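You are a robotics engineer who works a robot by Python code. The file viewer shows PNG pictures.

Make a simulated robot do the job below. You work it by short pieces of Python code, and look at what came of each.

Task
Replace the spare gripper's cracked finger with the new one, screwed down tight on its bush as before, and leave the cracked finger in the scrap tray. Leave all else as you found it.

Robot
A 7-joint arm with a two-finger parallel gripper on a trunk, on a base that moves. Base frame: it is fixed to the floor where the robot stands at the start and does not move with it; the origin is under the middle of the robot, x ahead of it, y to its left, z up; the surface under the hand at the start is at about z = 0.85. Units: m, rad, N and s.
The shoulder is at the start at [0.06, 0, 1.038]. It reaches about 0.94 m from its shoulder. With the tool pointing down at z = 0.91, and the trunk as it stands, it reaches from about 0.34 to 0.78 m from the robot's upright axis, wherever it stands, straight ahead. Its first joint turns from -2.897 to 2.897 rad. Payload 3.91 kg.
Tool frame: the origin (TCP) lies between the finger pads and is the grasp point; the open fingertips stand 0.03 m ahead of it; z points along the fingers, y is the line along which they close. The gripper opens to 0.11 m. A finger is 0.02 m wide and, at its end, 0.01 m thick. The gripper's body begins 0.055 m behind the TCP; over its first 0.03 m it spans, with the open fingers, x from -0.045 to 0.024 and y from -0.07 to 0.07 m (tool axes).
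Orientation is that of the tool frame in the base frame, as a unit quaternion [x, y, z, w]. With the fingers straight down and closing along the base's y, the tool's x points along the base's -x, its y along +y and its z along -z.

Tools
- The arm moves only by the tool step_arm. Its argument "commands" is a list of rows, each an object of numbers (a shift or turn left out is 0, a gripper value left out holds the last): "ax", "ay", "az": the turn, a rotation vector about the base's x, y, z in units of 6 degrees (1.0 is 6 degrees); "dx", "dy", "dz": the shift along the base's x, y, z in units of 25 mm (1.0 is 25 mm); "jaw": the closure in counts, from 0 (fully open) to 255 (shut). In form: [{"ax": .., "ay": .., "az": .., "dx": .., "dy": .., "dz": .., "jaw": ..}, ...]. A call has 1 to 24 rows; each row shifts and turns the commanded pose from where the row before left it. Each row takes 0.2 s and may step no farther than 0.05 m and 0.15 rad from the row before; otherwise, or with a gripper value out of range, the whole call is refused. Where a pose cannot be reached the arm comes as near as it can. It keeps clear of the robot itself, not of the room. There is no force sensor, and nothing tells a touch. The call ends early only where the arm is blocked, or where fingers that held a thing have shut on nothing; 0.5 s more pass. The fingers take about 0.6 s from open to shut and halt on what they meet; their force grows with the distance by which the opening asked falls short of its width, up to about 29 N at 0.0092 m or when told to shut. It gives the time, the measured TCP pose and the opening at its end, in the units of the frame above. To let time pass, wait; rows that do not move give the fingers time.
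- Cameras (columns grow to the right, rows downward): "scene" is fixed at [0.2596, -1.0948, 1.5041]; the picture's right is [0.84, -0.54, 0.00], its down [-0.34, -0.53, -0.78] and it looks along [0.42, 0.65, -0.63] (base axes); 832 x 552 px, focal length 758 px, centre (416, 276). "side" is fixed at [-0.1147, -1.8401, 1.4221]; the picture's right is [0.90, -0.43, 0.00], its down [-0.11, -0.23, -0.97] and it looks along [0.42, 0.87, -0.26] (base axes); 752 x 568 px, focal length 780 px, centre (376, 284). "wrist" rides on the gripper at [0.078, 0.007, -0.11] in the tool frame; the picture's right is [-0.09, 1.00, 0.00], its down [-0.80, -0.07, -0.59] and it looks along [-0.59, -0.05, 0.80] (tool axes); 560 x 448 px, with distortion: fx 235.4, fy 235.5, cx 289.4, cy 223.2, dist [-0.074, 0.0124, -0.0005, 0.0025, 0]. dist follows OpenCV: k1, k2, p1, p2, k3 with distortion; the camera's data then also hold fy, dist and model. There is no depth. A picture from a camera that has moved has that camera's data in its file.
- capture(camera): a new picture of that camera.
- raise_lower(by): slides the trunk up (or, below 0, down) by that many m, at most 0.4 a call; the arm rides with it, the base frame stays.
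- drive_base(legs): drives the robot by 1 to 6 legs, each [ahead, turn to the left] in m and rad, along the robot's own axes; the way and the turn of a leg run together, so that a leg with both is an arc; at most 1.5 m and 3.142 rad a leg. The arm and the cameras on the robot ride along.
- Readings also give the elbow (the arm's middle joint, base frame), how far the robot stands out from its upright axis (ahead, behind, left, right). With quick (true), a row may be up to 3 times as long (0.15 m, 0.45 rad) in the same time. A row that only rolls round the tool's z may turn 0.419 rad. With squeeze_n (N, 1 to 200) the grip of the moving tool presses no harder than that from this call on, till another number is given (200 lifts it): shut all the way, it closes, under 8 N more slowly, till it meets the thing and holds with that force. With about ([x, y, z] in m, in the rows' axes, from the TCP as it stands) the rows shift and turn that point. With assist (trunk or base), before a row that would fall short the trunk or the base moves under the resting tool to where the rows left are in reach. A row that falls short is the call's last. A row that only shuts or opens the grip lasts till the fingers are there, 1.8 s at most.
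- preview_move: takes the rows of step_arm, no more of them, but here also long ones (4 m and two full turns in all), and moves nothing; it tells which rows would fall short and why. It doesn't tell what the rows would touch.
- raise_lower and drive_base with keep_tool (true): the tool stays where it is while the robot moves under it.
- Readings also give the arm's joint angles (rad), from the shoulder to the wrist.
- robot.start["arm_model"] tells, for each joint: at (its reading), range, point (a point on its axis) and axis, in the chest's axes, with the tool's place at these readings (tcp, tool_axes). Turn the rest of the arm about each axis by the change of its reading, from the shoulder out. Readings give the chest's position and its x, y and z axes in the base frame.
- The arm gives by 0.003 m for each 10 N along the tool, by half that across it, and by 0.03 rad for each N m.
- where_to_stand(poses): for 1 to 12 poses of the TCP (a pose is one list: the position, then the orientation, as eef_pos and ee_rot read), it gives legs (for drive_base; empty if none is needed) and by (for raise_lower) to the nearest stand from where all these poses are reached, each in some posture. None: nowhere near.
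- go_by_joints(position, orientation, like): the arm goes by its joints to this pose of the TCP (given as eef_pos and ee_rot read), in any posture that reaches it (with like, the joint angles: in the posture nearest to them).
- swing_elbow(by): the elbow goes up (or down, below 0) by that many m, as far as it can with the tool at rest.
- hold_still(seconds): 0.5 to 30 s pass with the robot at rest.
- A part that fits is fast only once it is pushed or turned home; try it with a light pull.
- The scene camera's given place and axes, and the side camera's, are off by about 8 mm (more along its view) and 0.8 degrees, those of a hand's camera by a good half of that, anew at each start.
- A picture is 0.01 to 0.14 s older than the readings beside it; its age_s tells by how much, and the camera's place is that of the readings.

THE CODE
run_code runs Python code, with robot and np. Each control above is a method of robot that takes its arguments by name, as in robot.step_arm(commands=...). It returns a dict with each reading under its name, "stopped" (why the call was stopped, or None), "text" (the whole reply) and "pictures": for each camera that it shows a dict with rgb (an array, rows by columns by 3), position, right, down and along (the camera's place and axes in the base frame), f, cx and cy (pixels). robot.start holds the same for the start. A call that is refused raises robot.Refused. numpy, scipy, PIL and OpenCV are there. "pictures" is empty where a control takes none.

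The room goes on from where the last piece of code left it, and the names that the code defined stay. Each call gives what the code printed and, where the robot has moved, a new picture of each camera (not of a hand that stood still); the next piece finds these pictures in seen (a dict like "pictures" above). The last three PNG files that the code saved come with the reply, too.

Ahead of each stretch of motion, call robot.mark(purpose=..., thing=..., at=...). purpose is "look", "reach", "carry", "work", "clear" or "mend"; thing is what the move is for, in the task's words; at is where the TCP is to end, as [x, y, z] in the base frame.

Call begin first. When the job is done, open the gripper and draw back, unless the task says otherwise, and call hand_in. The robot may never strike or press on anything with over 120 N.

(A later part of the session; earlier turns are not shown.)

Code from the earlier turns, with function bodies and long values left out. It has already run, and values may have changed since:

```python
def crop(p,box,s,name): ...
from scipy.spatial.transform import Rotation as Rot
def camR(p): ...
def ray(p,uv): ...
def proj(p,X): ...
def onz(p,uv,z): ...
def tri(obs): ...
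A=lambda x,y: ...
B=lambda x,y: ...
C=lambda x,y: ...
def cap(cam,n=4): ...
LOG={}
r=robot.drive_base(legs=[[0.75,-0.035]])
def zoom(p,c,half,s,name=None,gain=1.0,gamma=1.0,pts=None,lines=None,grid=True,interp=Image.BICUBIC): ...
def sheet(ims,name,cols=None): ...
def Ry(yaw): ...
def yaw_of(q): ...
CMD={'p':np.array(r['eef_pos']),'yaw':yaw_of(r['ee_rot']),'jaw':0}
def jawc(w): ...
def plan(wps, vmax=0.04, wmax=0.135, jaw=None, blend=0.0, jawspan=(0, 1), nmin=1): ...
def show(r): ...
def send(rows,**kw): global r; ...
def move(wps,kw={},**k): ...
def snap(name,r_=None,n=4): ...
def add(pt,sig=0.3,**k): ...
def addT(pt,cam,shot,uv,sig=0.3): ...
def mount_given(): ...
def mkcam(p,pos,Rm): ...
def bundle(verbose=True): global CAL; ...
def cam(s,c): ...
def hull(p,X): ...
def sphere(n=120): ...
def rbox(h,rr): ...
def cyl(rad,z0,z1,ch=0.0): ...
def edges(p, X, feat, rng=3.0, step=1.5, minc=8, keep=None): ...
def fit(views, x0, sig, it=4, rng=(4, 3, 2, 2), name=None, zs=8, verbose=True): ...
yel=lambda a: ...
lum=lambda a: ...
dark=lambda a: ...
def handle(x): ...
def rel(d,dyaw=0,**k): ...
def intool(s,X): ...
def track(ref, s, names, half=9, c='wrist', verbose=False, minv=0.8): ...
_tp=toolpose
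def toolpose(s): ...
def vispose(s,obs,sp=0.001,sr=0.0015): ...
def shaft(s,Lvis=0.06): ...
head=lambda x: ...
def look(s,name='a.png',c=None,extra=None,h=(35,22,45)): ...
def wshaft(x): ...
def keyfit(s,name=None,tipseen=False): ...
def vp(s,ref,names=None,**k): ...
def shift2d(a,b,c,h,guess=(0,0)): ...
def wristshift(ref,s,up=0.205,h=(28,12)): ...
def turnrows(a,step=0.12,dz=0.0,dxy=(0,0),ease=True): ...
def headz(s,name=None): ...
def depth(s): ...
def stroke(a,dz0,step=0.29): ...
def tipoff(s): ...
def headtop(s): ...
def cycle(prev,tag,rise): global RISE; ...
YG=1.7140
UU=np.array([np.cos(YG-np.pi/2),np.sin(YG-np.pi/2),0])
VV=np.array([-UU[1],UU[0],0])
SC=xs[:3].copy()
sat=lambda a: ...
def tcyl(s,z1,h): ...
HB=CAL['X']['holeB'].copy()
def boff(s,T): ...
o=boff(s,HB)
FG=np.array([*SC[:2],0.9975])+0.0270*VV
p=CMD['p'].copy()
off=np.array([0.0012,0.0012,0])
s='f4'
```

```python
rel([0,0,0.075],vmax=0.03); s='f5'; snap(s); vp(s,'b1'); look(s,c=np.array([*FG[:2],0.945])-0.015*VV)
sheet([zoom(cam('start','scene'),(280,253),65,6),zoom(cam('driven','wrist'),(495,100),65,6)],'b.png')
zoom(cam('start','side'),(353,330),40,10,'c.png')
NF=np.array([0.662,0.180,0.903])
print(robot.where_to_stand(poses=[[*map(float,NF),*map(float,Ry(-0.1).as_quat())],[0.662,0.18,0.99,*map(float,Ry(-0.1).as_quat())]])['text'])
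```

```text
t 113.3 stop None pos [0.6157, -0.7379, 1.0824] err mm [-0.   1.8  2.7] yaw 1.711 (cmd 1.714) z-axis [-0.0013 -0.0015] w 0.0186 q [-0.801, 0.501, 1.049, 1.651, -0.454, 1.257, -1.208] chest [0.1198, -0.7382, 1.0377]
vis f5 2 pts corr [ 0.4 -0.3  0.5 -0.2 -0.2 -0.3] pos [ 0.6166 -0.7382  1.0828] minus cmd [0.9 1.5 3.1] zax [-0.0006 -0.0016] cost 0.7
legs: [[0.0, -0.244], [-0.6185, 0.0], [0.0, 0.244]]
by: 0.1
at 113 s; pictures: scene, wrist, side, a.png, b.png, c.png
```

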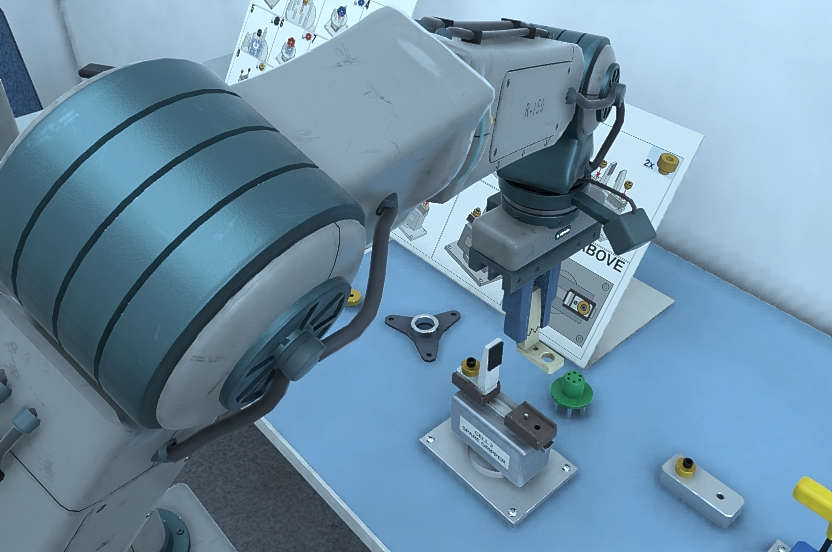

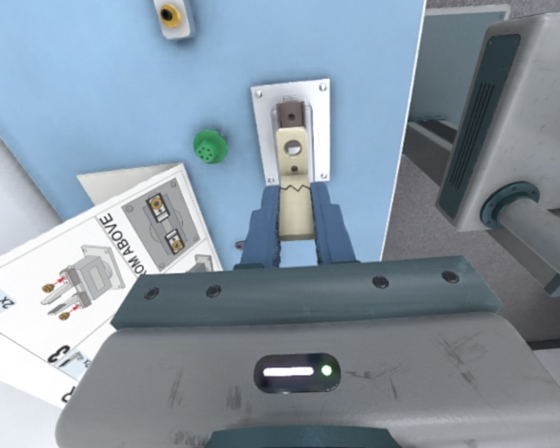

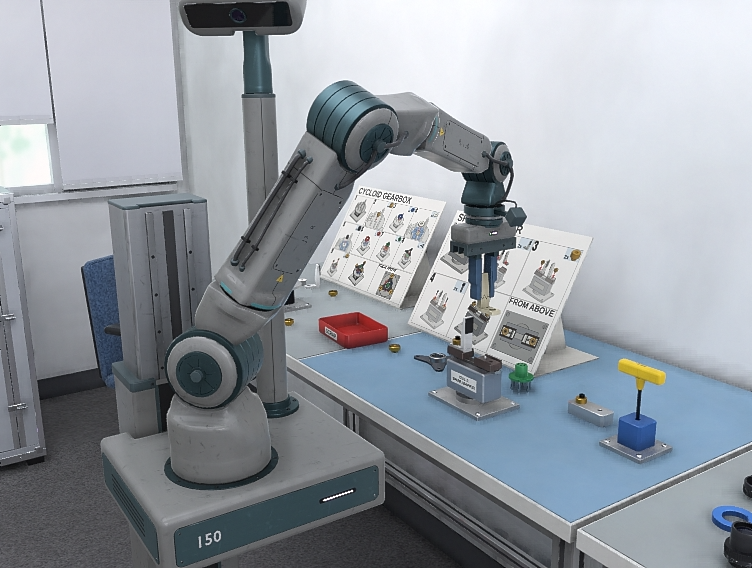

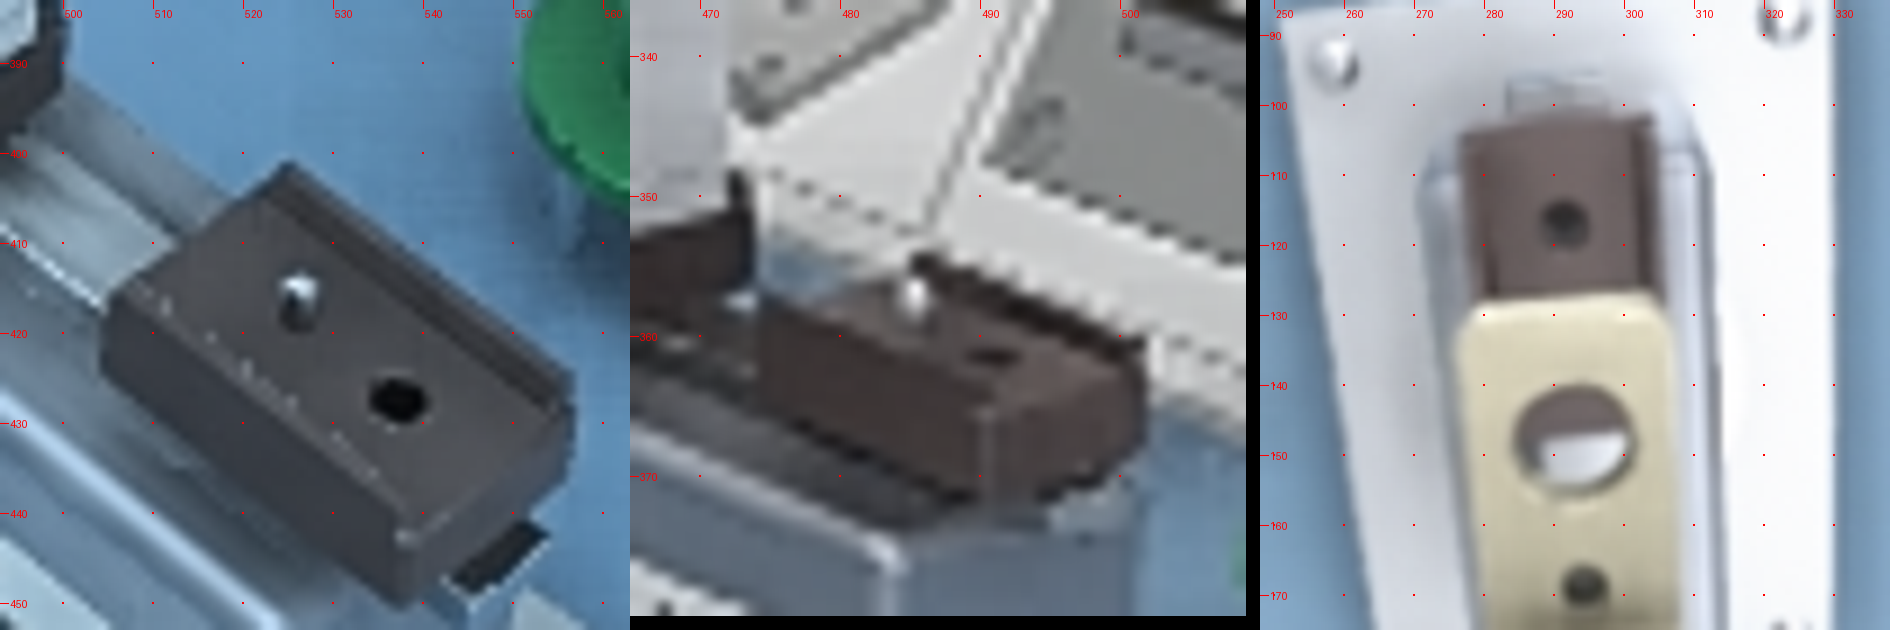

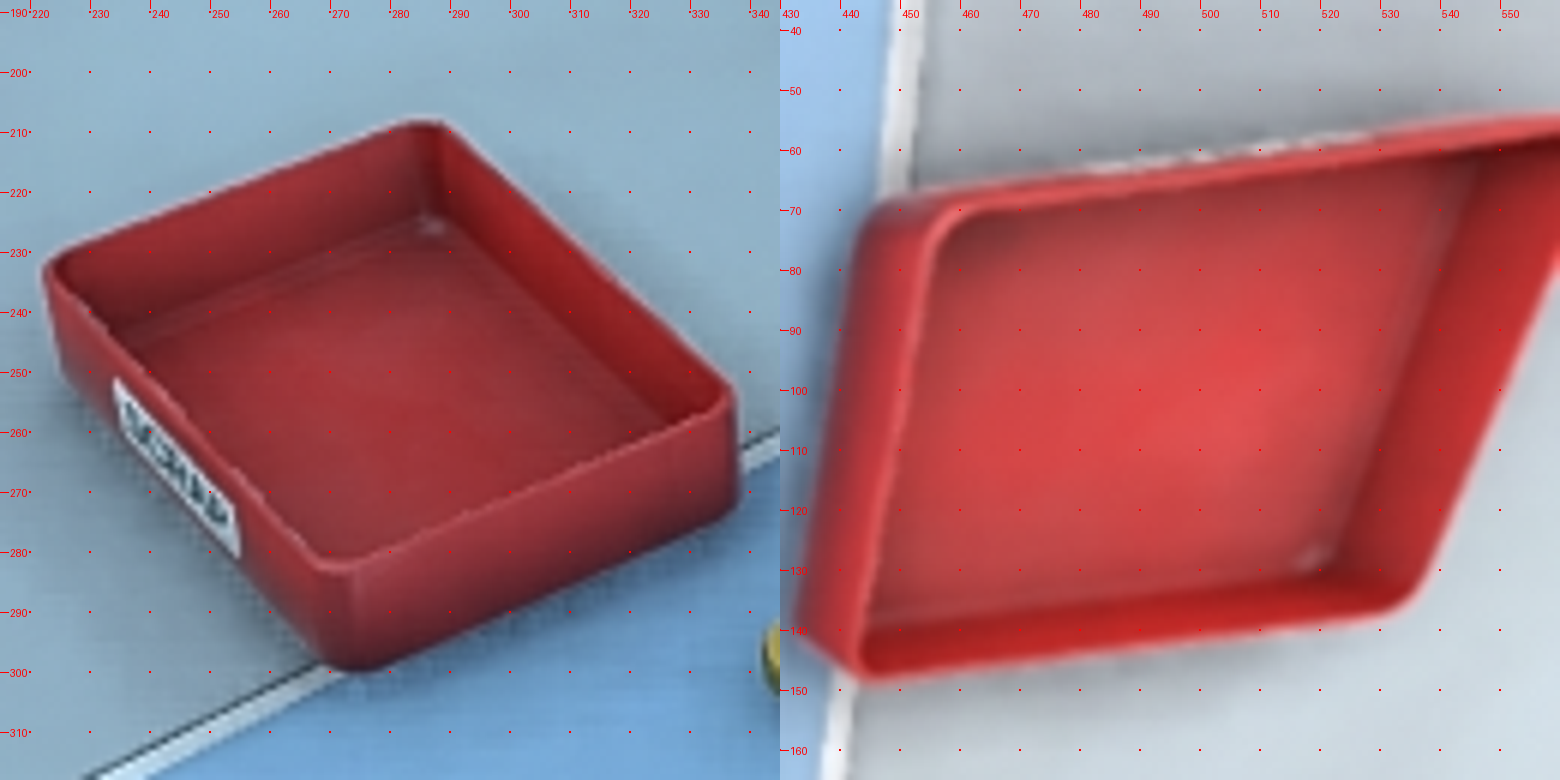

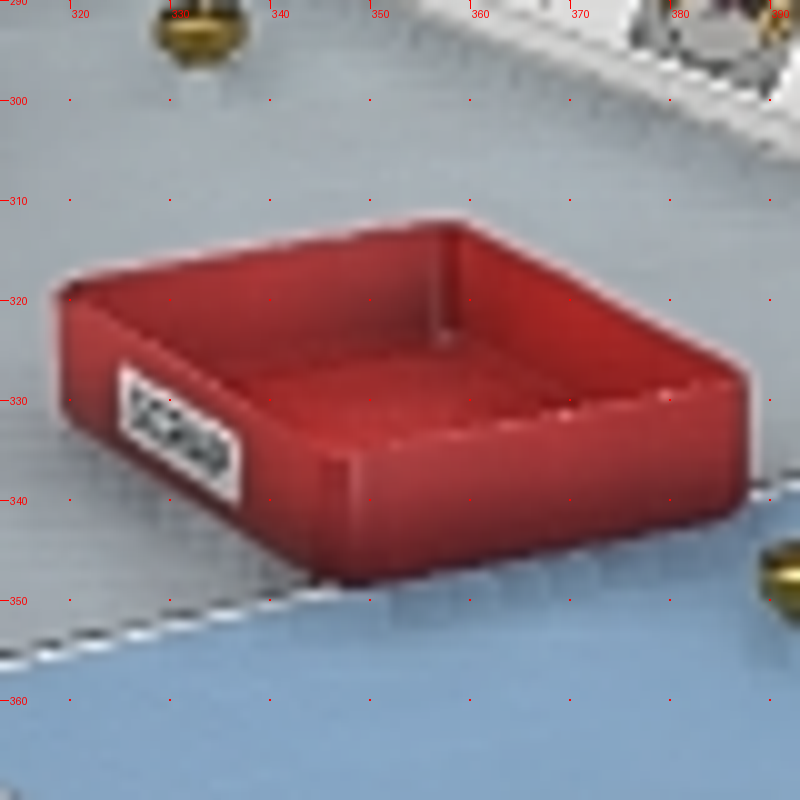

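```python
print('thread hole',tri([(cam('f5','scene'),(537.3,427.4)),(cam('f5','wrist'),(291.4,116.9)),(cam('f5','side'),(490.8,361.4))]))
print('rim',tri([(cam('start','scene'),(269.5,282.3)),(cam('driven','wrist'),(456,70.5))]),tri([(cam('start','scene'),(287,208.5)),(cam('driven','wrist'),(535,136))]))
rim=np.array([onz(cam('start','scene'),uv,0.882) for uv in [(222.5,231.5),(287,208.5),(337.5,255),(269.5,282.5)]]); print(rim,rim.mean(0)); TR=rim.mean(0)
before=r
r=robot.drive_base(legs=[[-0.475,0]]); print(r['text'])
def resync(s):
    snap(s); t,R=_tp(s); CMD['p']=t.copy(); y=np.arctan2(-R[1,0],-R[0,0]); CMD['yaw']+=(y-CMD['yaw']+np.pi)%(2*np.pi)-np.pi; LOG[s]['cmd']={k:np.copy(v) for k,v in CMD.items()}; print(CMD)
resync('t1')
```

```text
thread hole (array([ 0.6201, -0.7655,  0.9418]), [array([ 0. , -0.2]), array([0.6, 0.4]), array([0.4, 0.1])])
rim (array([ 0.5194, -0.3564,  0.8877]), [array([0.1, 0. ]), array([ 0.1, -0.1])]) (array([ 0.6201, -0.1938,  0.8756]), [array([-0.5, -0. ]), array([-0.5,  0.4])])
[[ 0.5138 -0.2065  0.882 ]
 [ 0.6172 -0.2033  0.882 ]
 [ 0.6252 -0.3461  0.882 ]
 [ 0.5215 -0.3498  0.882 ]] [ 0.5694 -0.2764  0.882 ]
time: 115.9
eef_pos: [0.5504, -0.2662, 1.0822]
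ee_rot: [0.756, -0.654, 0.001, 0.001]
width: 0.0186
joint angles: [-0.801, 0.501, 1.049, 1.653, -0.456, 1.257, -1.206]
elbow: [0.2442, -0.4179, 1.3618]
trunk travel left (down, up): [-0.484, 0.126]
robot x, y, heading: [0.0579, -0.2699, -1.429]
stands out: [0.255, 0.25, 0.548, 0.258]
chest position: [0.056, -0.2679, 1.0394]
chest axes: [[0.1383, -0.9904, 0.001], [0.9904, 0.1383, -0.0003], [0.0001, 0.001, 1.0]]
{'p': array([ 0.551 , -0.2659,  1.0826]), 'yaw': np.float64(1.7150971168295173), 'jaw': 255}
at 116 s; pictures: scene, wrist, side
```

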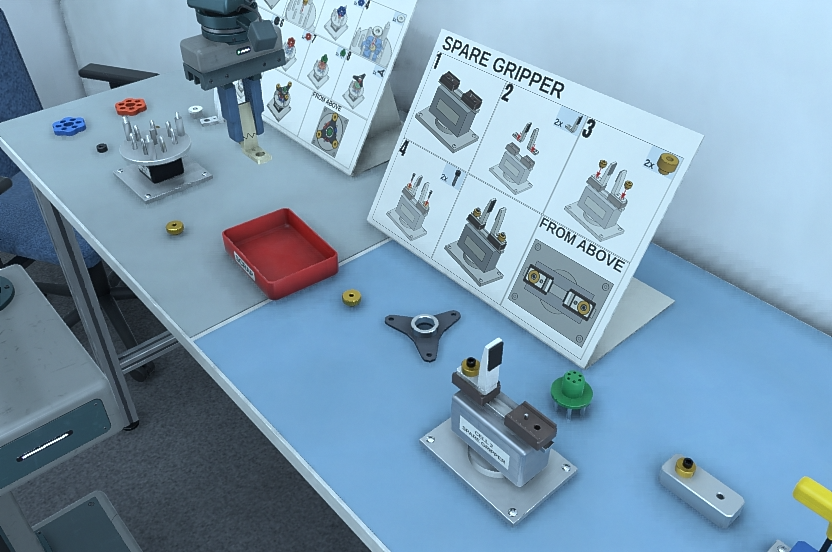

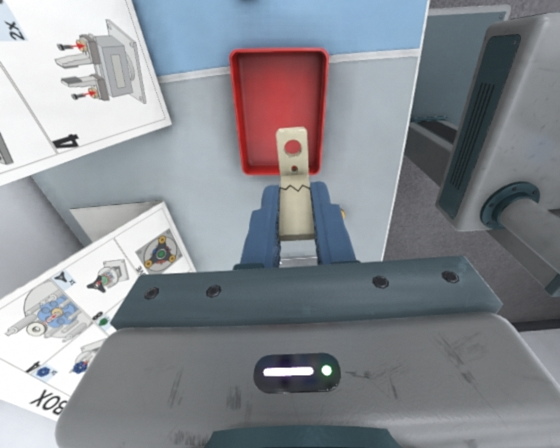

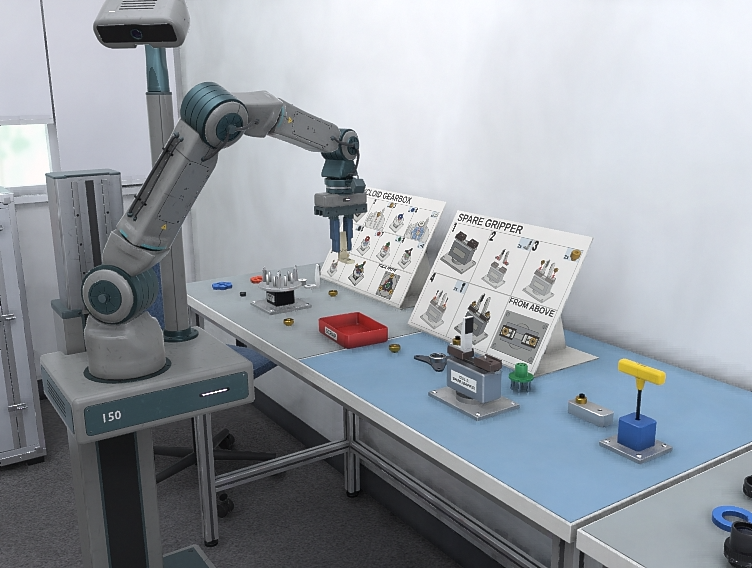

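```python
robot.mark(purpose='carry',thing='cracked finger',at=[0.567,-0.263,0.905])
move([(0.567,-0.263,0.98,CMD['yaw']),(0.567,-0.263,0.912,CMD['yaw'])],blend=0.03,vmax=0.028); s='t2'; snap(s,n=2); print(_tp(s)[0])
rel([0,0,0.9035-_tp(s)[0][2]],nmin=3); s='t3'; snap(s,n=2); print(_tp(s)[0]); wristshift('t2','t3',up=0.08,h=(15,8)); look(s,c=np.array([0.567,-0.275,0.87]),h=(45,30,45))
```

```text
t 117.9 stop None pos [0.5672, -0.2649, 0.9126] err mm [ 0.2 -1.9  0.6] yaw 1.718 (cmd 1.715) z-axis [-0.0013 -0.0015] w 0.0186 q [-0.949, 0.735, 0.846, 1.799, -0.682, 0.927, -1.047] chest [0.0562, -0.2687, 1.0393]
[ 0.5679 -0.265   0.9125]
t 118.6 stop None pos [0.5664, -0.2652, 0.9056] err mm [-0.6 -2.2  2.6] yaw 1.715 (cmd 1.715) z-axis [-0.0011 -0.0043] w 0.0186 q [-0.958, 0.745, 0.836, 1.803, -0.693, 0.916, -1.037] chest [0.0552, -0.269, 1.039]
[ 0.5676 -0.2653  0.9055]
wrist moved t2 -> t3 [-0.96  2.25 -7.3 ] cmd [ 0.    0.   -9.05]
at 119 s; pictures: scene, wrist, side, a.png
```

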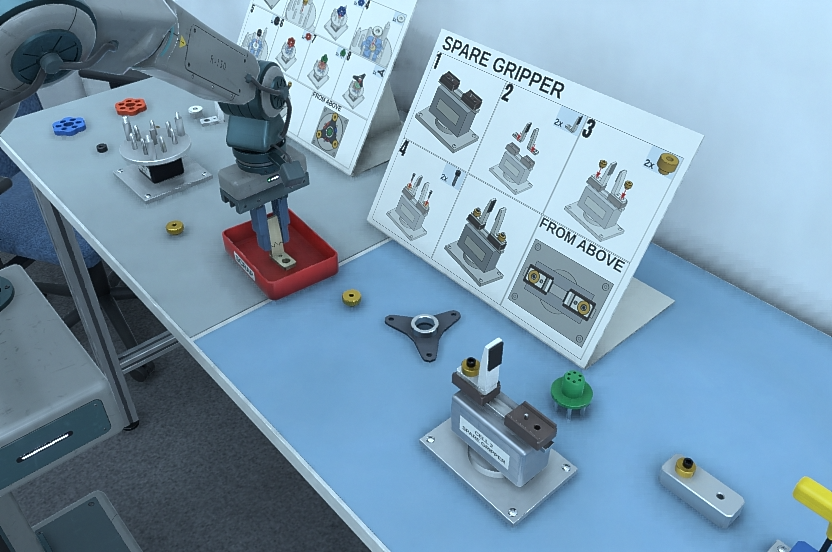

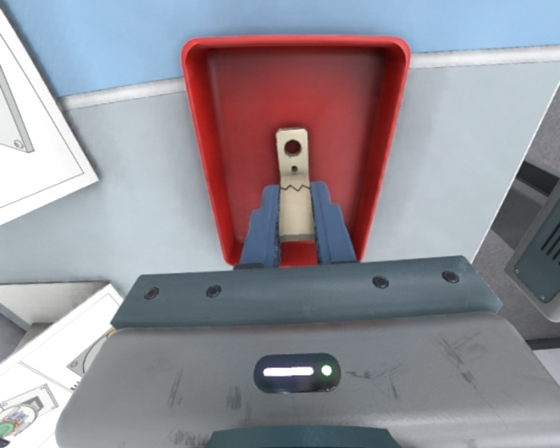

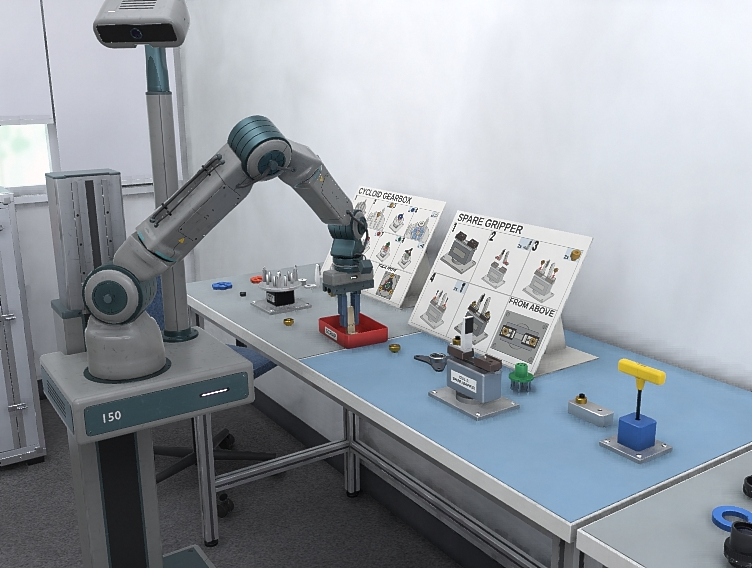

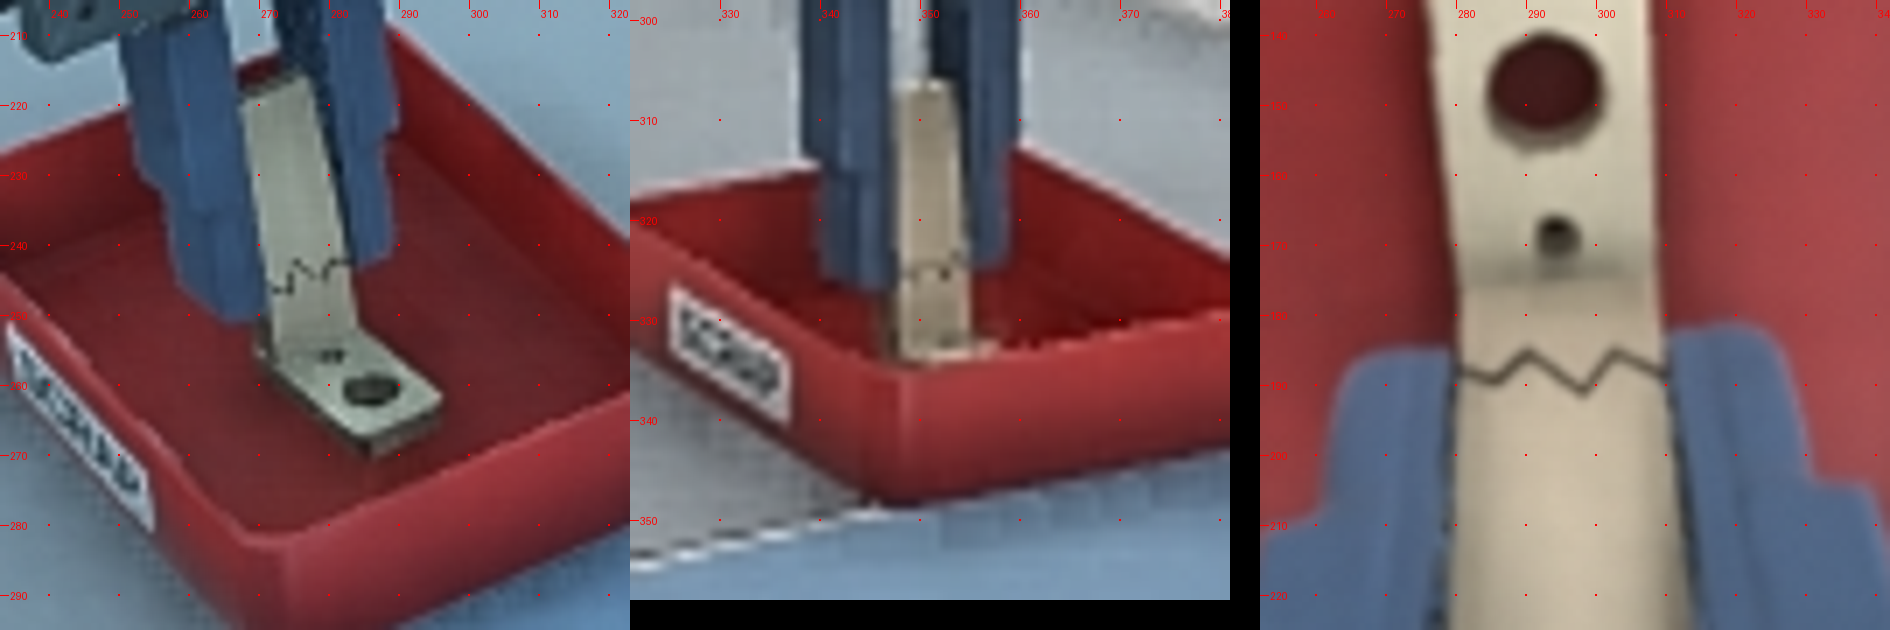

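```python
robot.mark(purpose='clear',thing='cracked finger',at=[0.58,-0.255,1.03])
send([{'jaw':jawc(0.04)}]); p=CMD['p'].copy(); y=CMD['yaw']
move([(p[0],p[1],0.975,y),(0.585,-0.255,1.03,y-0.3)],blend=0.015,vmax=0.03); snap('t4',n=2)
a,b,w=cam('start','scene'),cam('start','side'),cam('start','wrist')
print('pin',tri([(a,(40+685/5,60+260/5)),(b,(887/3,797/3))]))
LL=tri([(a,(40+905/5,60+168/5)),(w,(355,241.5))]); LR=tri([(a,(353,176)),(cam('t1','wrist'),(163,202))]); print(LL,LR)
S2=[tri([(a,(442,29)),(b,(457,209))])[0],tri([(a,(367,220)),(b,(408,323))])[0]]; d=S2[0]-S2[1]; print('other sheet',S2,np.degrees(np.arctan2(np.hypot(*d[:2]),d[2])))
sheet([zoom(a,(208,106),25,12),zoom(b,(310,275),25,12),zoom(w,(310,230),25,12),zoom(cam('turned','wrist'),(298,235),25,12)],'a.png',2)
```

```text
t 119.3 stop None pos [0.5676, -0.2647, 0.9015] err mm [ 0.6 -1.7 -1.5] yaw 1.715 (cmd 1.715) z-axis [-0.0026 -0.003 ] w 0.0403 q [-0.96, 0.749, 0.833, 1.805, -0.696, 0.911, -1.035] chest [0.0557, -0.2689, 1.0387]
t 120.9 stop None pos [0.5858, -0.2557, 1.0289] err mm [ 0.8 -0.7 -1.1] yaw 1.421 (cmd 1.415) z-axis [ 0.0039 -0.0045] w 0.0403 q [-0.965, 0.597, 0.881, 1.609, -0.494, 1.171, -0.892] chest [0.0552, -0.2698, 1.037]
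pin (array([0.5519, 0.0495, 0.9516]), [array([0.6, 0.2]), array([-0.4, -0.1])])
(array([0.7049, 0.2849, 0.8531]), [array([ 0.5, -0.8]), array([-0.2, -0.8])]) (array([ 0.7715, -0.125 ,  0.8465]), [array([-0.6,  0.4]), array([-0.7,  0. ])])
other sheet [array([ 0.86  , -0.2511,  1.1199]), array([ 0.72  , -0.2637,  0.8572])] 28.140733209430223
at 121 s; pictures: scene, wrist, side, a.png
```

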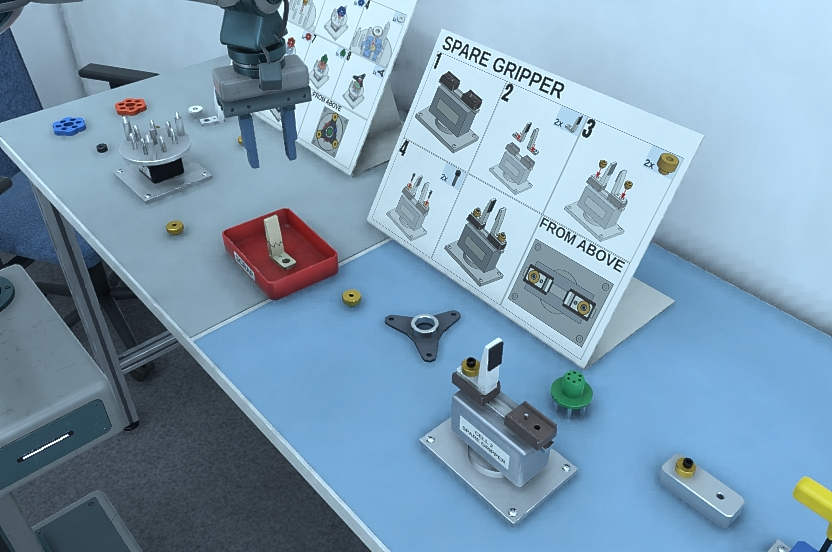

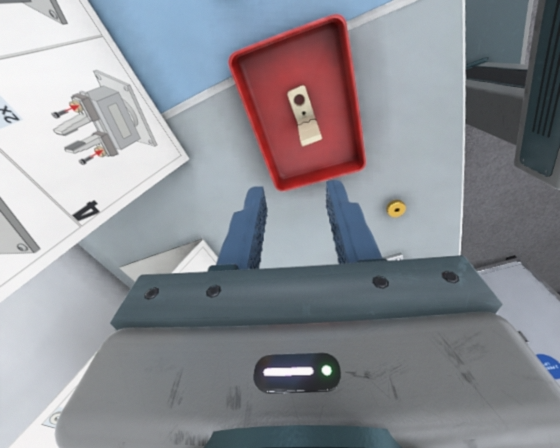

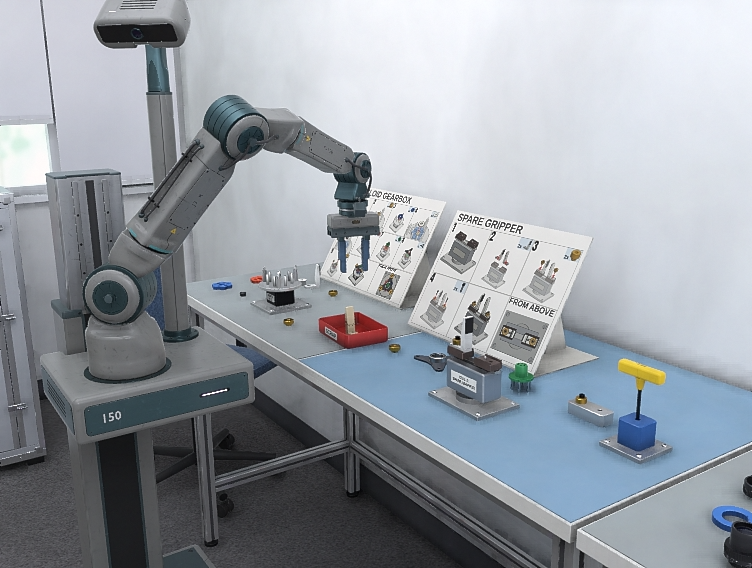

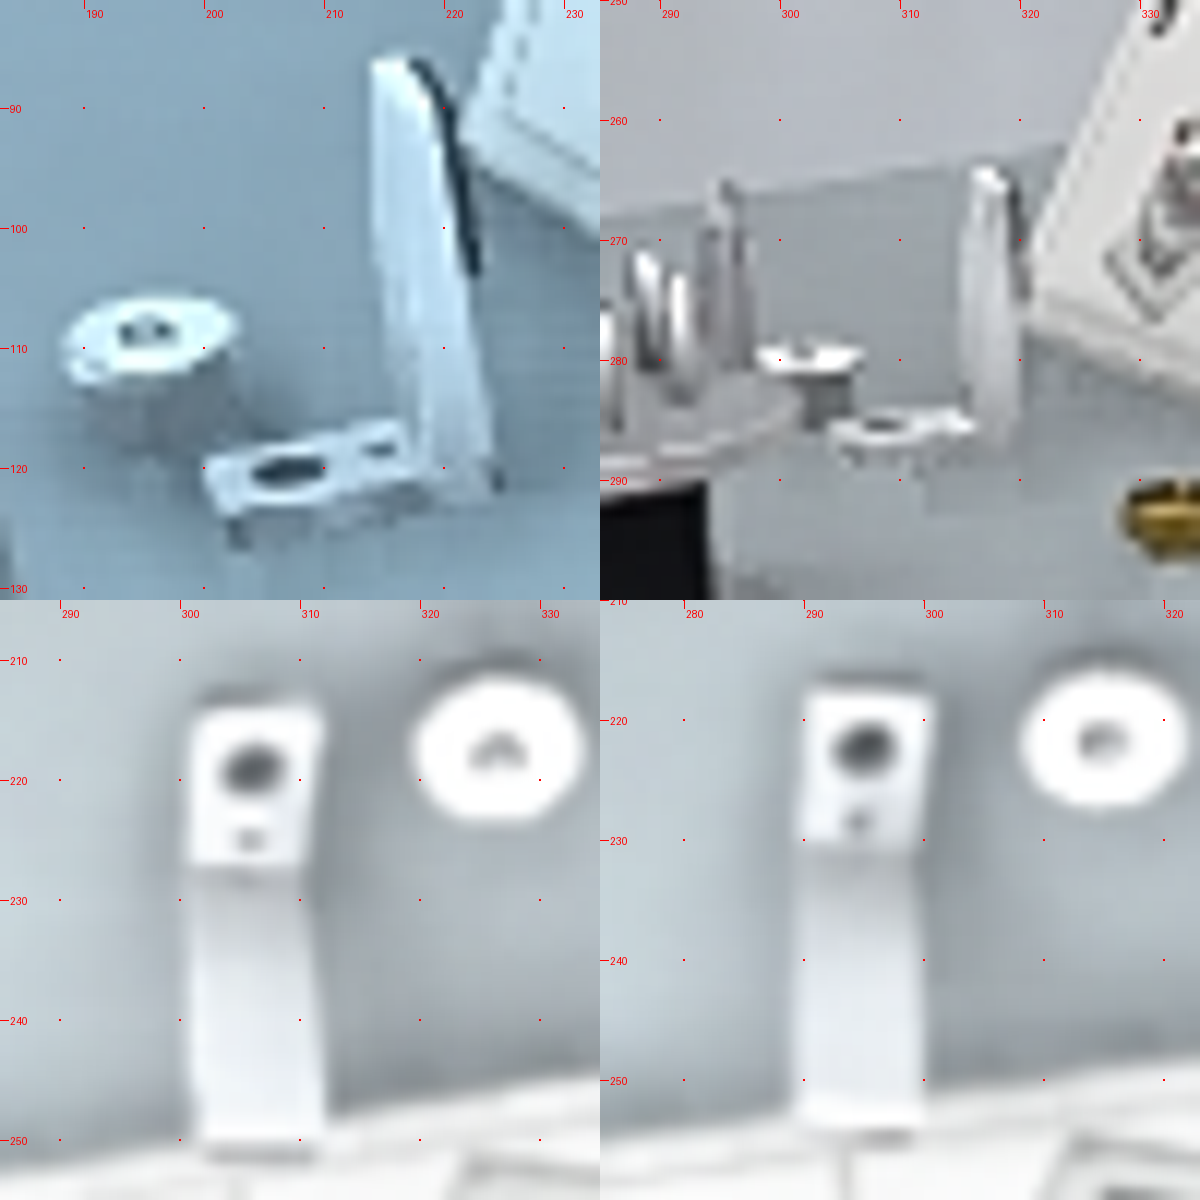

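```python
robot.mark(purpose='reach',thing='new finger',at=[0.662,0.180,0.903])
r=robot.drive_base(legs=[[-0.27,0]]); print(r['text']); resync('n0')
wps=[(0.660,0.180,1.01,-0.12),(0.662,0.180,0.962,-0.12)]
rows,_=plan(wps+[(0.662,0.180,0.90,-0.12)],blend=0.02,vmax=0.03)
pv=robot.preview_move(commands=rows); print(pv['text'])
if 'every row' in pv['text']:
    move(wps,blend=0.02,vmax=0.03,jaw=jawc(0.036)); s='n1'; snap(s); look(s,c=np.array([0.65,0.18,0.89]),h=(35,22,52))
```

```text
time: 123.0
eef_pos: [0.5471, 0.0149, 1.0288]
ee_rot: [-0.652, 0.758, -0.002, 0.0]
width: 0.0403
joint angles: [-0.965, 0.597, 0.881, 1.609, -0.496, 1.169, -0.894]
elbow: [0.2473, -0.1375, 1.3364]
trunk travel left (down, up): [-0.484, 0.126]
robot x, y, heading: [0.0196, 0.0022, -1.43]
stands out: [0.258, 0.259, 0.587, 0.258]
chest position: [0.0176, 0.0017, 1.0381]
chest axes: [[0.1388, -0.9903, 0.0002], [0.9903, 0.1388, -0.0003], [0.0002, 0.0002, 1.0]]
{'p': array([0.5478, 0.0151, 1.029 ]), 'yaw': np.float64(1.4218911181718286), 'jaw': 162.27272727272728}
every row is in reach
t 126.3 stop None pos [0.6632, 0.1786, 0.961] err mm [ 1.2 -1.4 -1. ] yaw -0.120 (cmd -0.120) z-axis [-0.0059  0.0024] w 0.0358 q [-1.607, 0.995, 0.443, 0.885, -0.377, 1.332, 0.644] chest [0.0177, 0.0015, 1.0381]
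at 126 s; pictures: scene, wrist, side, a.png
```

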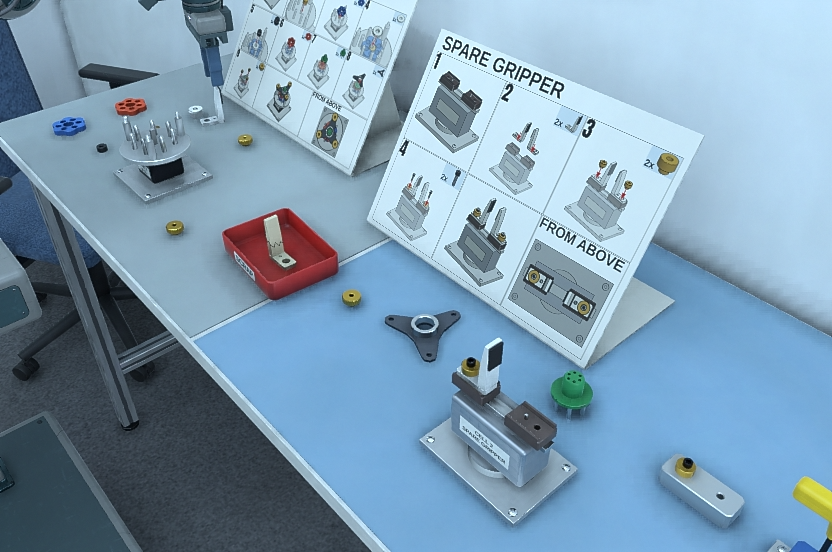

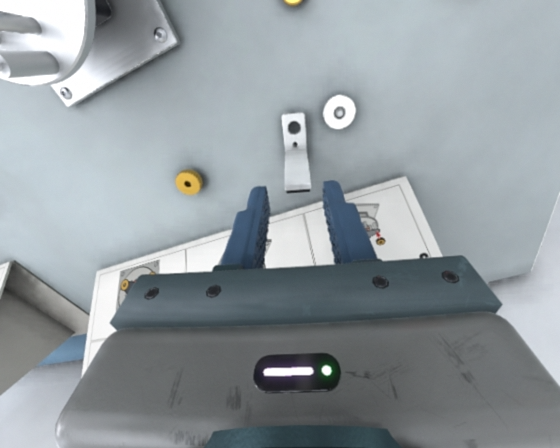

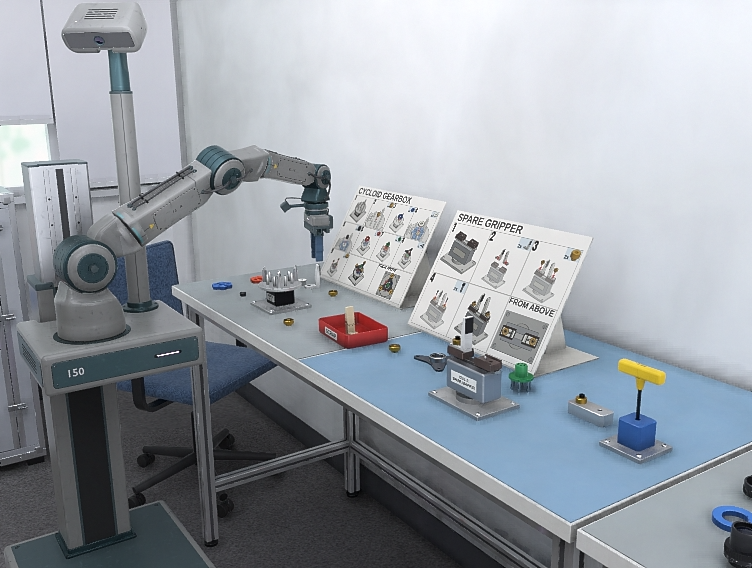

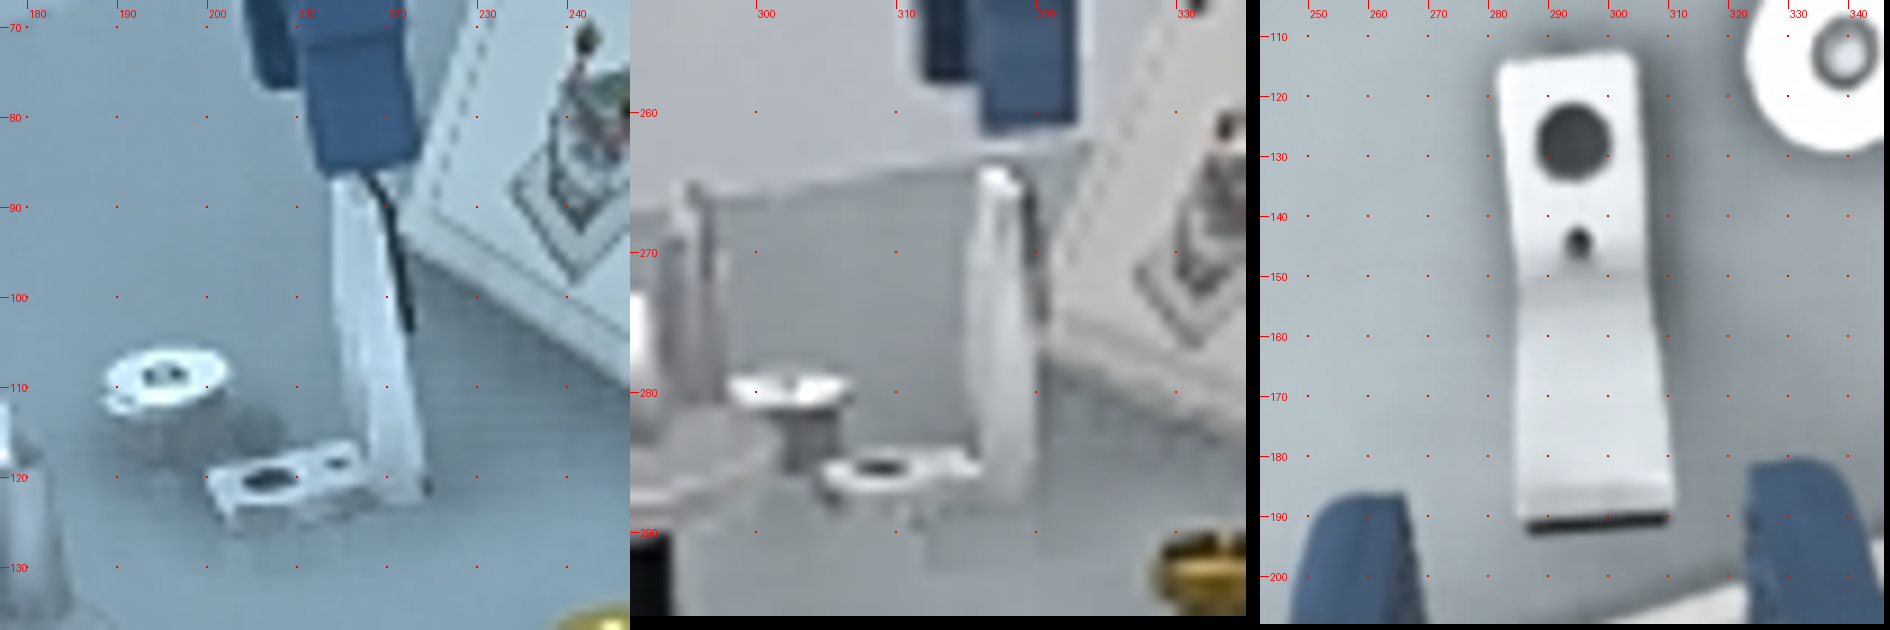

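```python
w=cam('f2','wrist'); zt=0.9495
h=onz(w,(292.8,148.0),zt); print(h,[((onz(w,uv,zt)-h)@np.c_[UU,VV]) for uv in [(294.2,168.8),(291.5,127.0),(294.5,174.8),(276.5,148.8),(308,147)]],[((onz(w,uv,1.008)-h)@np.c_[UU,VV]) for uv in [(279,235.8),(315,233.7),(297,239.8)]])
w=cam('n1','wrist')
print(tri([(w,(294.3,127.6)),(cam('n1','scene'),(207,120.2)),(cam('n1','side'),(308.8,285.4))]))
for zt in (0.857,0.859):
    h=onz(w,(294.3,127.6),zt); sh=onz(w,(295.1,144.6),zt); tl,tr_=onz(w,(284.5,190.7),zt+.0585),onz(w,(311.2,189.0),zt+.0585)
    print(h,sh,tl,tr_,np.arctan2(*(sh-h)[1::-1]),np.arctan2(*((tl+tr_)/2-h)[1::-1]),np.linalg.norm(((tl+tr_)/2-h)[:2]),np.arctan2(*(tr_-tl)[1::-1])-np.pi/2)
def fpart(pts): return lambda x:x[:3]+Rot.from_euler('z',x[3]).apply(pts(x))
foot=fpart(lambda x:np.array([[a,b*x[4],0] for a in(-0.0135,0.02) for b in(-1,1)]))
blade=fpart(lambda x:np.array([[a,b*x[4],c] for a,c in((0.0205,0.0),(0.0205,0.03),(0.025,0.0585),(0.03,0.0585)) for b in(-1,1)]))
hole=fpart(lambda x:cyl(x[5],-1e-5,0))
xn=fit([(w,foot,lum,lambda q,n:abs(n[0])>.9 and 117<q[1]<145),(w,blade,lum,lambda q,n:abs(n[0])>.9 and 156<q[1]<188),(w,hole,dark,None)],[*onz(w,(294.3,127.6),0.858),-0.12,0.01,0.0055],[.002,.002,.0005,.05,.001,.001],name='a.png')
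NG=xn[:3]+Rot.from_euler('z',xn[3]).apply([0.0275,0,0.0442]); print(NG,toolpose('n1'))
```

```text
[ 0.6203 -0.7664  0.9495] [array([0.0002, 0.0147]), array([-0.0003, -0.0135]), array([0.0004, 0.0192]), array([ 0.0107, -0.0005]), array([-0.01  ,  0.0002])] [array([0.0099, 0.0257]), array([-0.0088,  0.026 ]), array([0.0008, 0.0293])]
(array([0.6369, 0.1835, 0.856 ]), [array([-0.1, -0.3]), array([ 0.4, -0.1]), array([-0.2,  0. ])])
[0.6369 0.1836 0.857 ] [0.6518 0.1813 0.857 ] [0.6655 0.1697 0.9155] [0.6682 0.1893 0.9155] -0.14904446753340808 -0.13556152960373583 0.03020422266767171 -0.13656955645289548
[0.6364 0.1836 0.859 ] [0.6512 0.1814 0.859 ] [0.6645 0.17   0.9175] [0.6671 0.1893 0.9175] -0.14904446753341175 -0.1354886134286663 0.029628083562352667 -0.13656955645288948
fit [0.63692, 0.18347, 0.85811, -0.12785, 0.00966, 0.00554] sd mm [0.15 0.05 0.51 2.25 0.04 0.06] [(38, 0.2, 0.21), (44, -0.11, 0.12), (27, -0.02, 0.11)]
[0.6642 0.18   0.9023] (array([0.6634, 0.1782, 0.9611]), array([[-0.9927,  0.1208, -0.0061],
       [ 0.1208,  0.9927,  0.0009],
       [ 0.0062,  0.0002, -1.    ]]))
at 126 s; pictures: a.png
```

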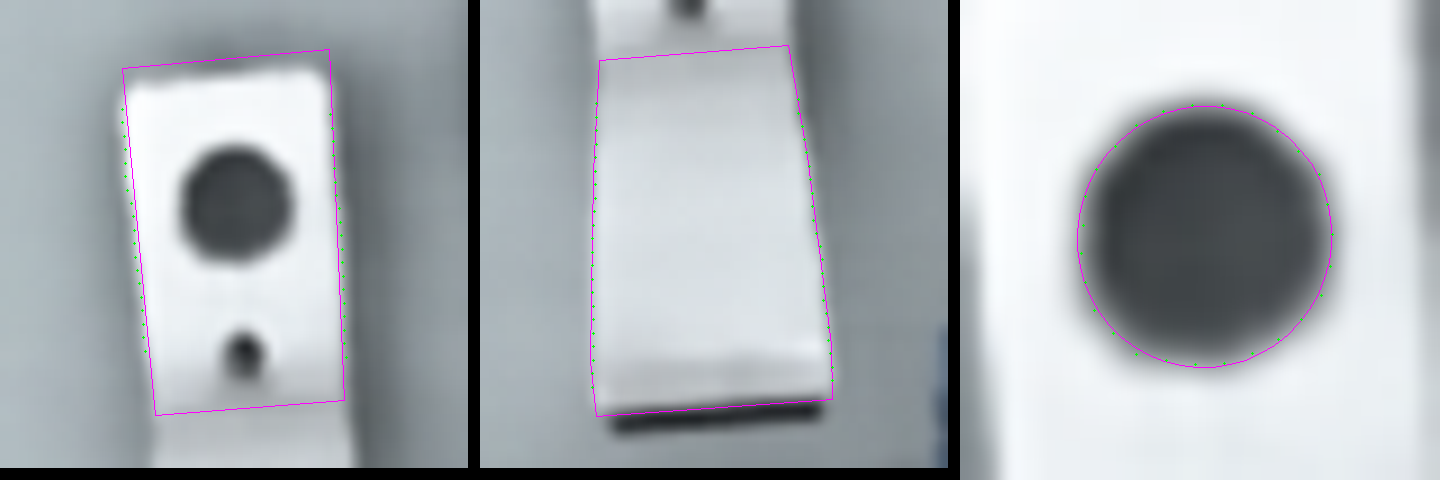

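```python
p=CMD['p'].copy(); y=CMD['yaw']-0.012
move([(p[0]+0.0008,p[1]+0.0016,p[2]-0.02,y),(p[0]+0.0008,p[1]+0.0016,p[2]-0.059,y)],vmax=0.018,jaw=jawc(0.03)); s='n2'; snap(s)
w=cam(s,'wrist')
xn2=fit([(w,foot,lum,lambda q,n:abs(n[0])>.9 and 135<q[1]<168),(w,blade,lum,lambda q,n:abs(n[0])>.9 and 180<q[1]<230),(w,hole,dark,None)],xn,[.002,.002,.001,.05,.001,.001]); print(intool(s,xn2[:3]),intool('f2',onz(cam('f2','wrist'),(292.8,148.0),0.9495)),toolpose(s))
sheet([zoom(cam(k,'wrist'),(295,185),65,6) for k in('f2','n2')],'b.png')
```

```text
t 127.7 stop None pos [0.6631, 0.1804, 0.9031] err mm [ 0.3 -1.2  0.1] yaw -0.132 (cmd -0.132) z-axis [-0.006   0.0004] w 0.0299 q [-1.609, 1.052, 0.422, 0.941, -0.387, 1.22, 0.668] chest [0.0176, 0.0017, 1.0381]
fit [0.63615, 0.1831, 0.85811, -0.14408, 0.00996, 0.00563] sd mm [0.33 0.08 0.99 2.22 0.07 0.05] [(44, -0.06, 0.27), (66, 0.04, 0.76), (35, -0.01, 0.11)]
[ 0.0271 -0.0011  0.045 ] [0.0285 0.0005 0.0442] (array([0.6635, 0.1806, 0.9029]), array([[-0.9914,  0.1304, -0.0065],
       [ 0.1304,  0.9915,  0.0003],
       [ 0.0065, -0.0006, -1.    ]]))
at 128 s; pictures: scene, wrist, side, b.png
```

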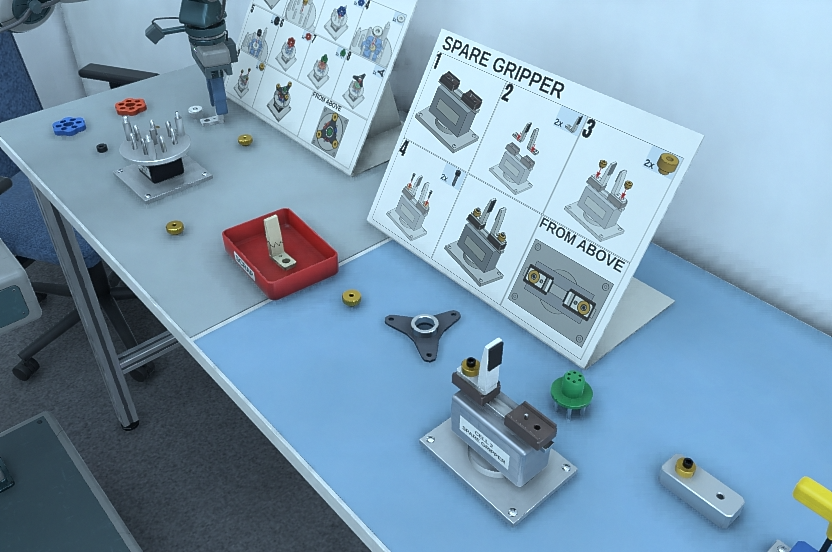

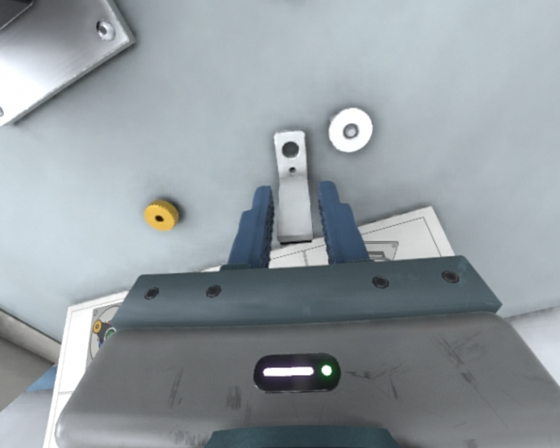

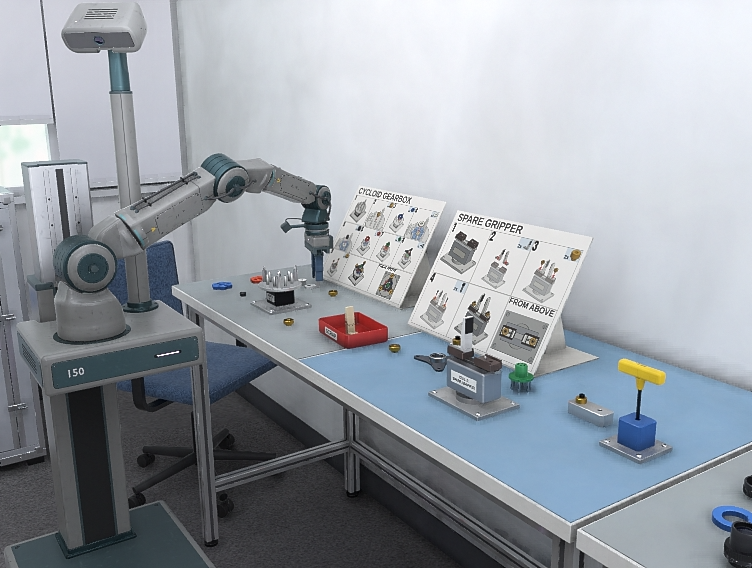

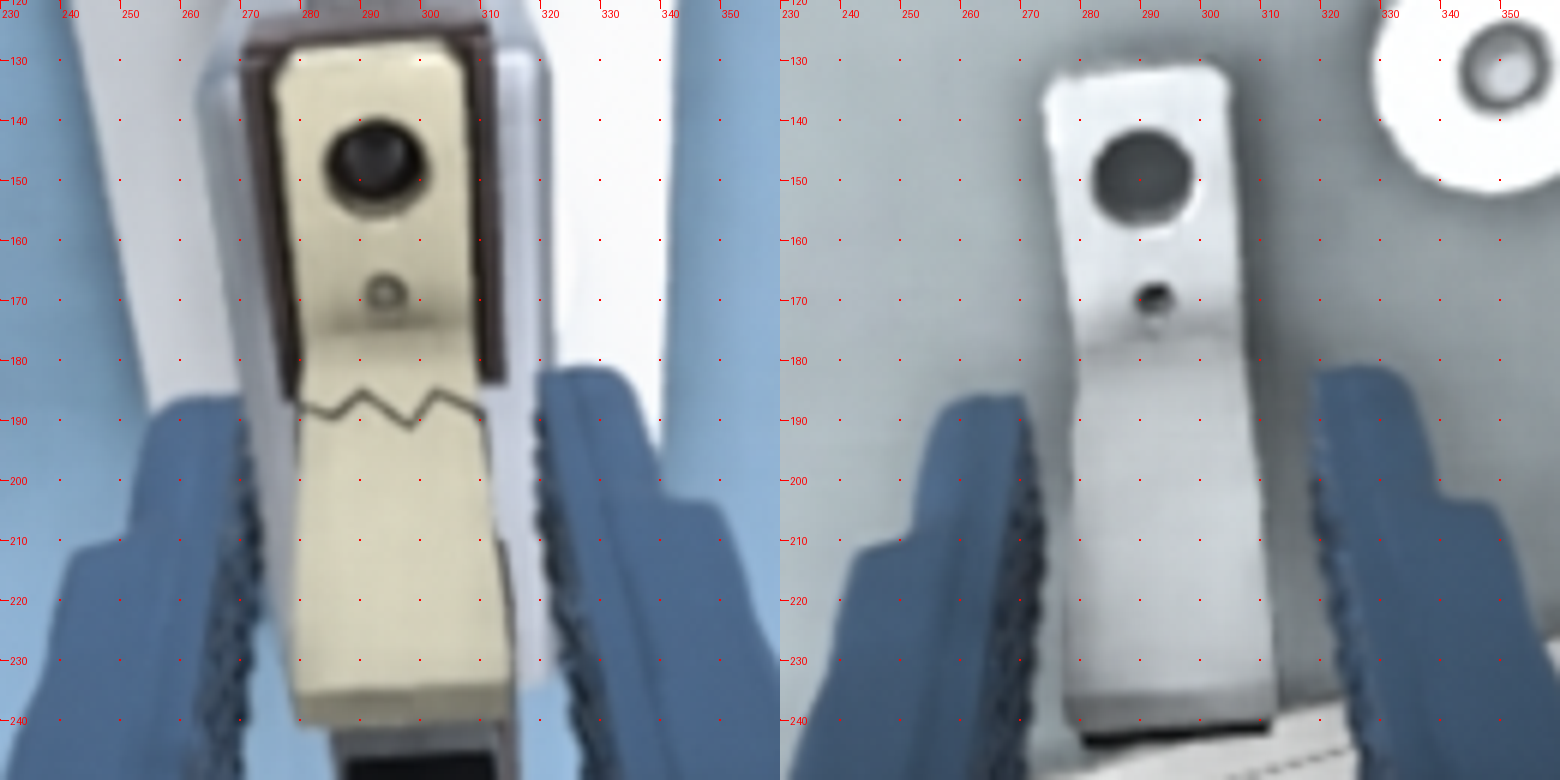

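```python
send([{'dy':-0.0008/0.025,'jaw':255},{},{}]); snap('n3')
robot.mark(purpose='carry',thing='new finger',at=[0.6165,-0.738,0.994])
p=CMD['p'].copy(); y=CMD['yaw']
move([(p[0],p[1],0.965,y),(0.635,0.15,1.04,y+0.35),(0.513,0.0,1.085,YG)],blend=0.025,vmax=0.028); s='n4'; snap(s)
sheet([zoom(cam(k,'wrist'),(295,185),65,5) for k in('f3','n3','n4')],'b.png')
```

```text
t 128.6 stop None pos [0.6635, 0.1801, 0.9024] err mm [ 0.7 -0.7 -0.6] yaw -0.132 (cmd -0.132) z-axis [-0.006   0.0004] w 0.019 q [-1.607, 1.052, 0.422, 0.942, -0.387, 1.218, 0.668] chest [0.0176, 0.0017, 1.0381]
t 132.7 stop None pos [0.5132, -0.0008, 1.0838] err mm [ 0.2 -0.8 -1.2] yaw 1.711 (cmd 1.714) z-axis [ 0.003  -0.0026] w 0.019 q [-0.826, 0.464, 0.988, 1.655, -0.41, 1.241, -1.244] chest [0.0177, 0.0017, 1.0377]
at 133 s; pictures: scene, wrist, side, b.png
```

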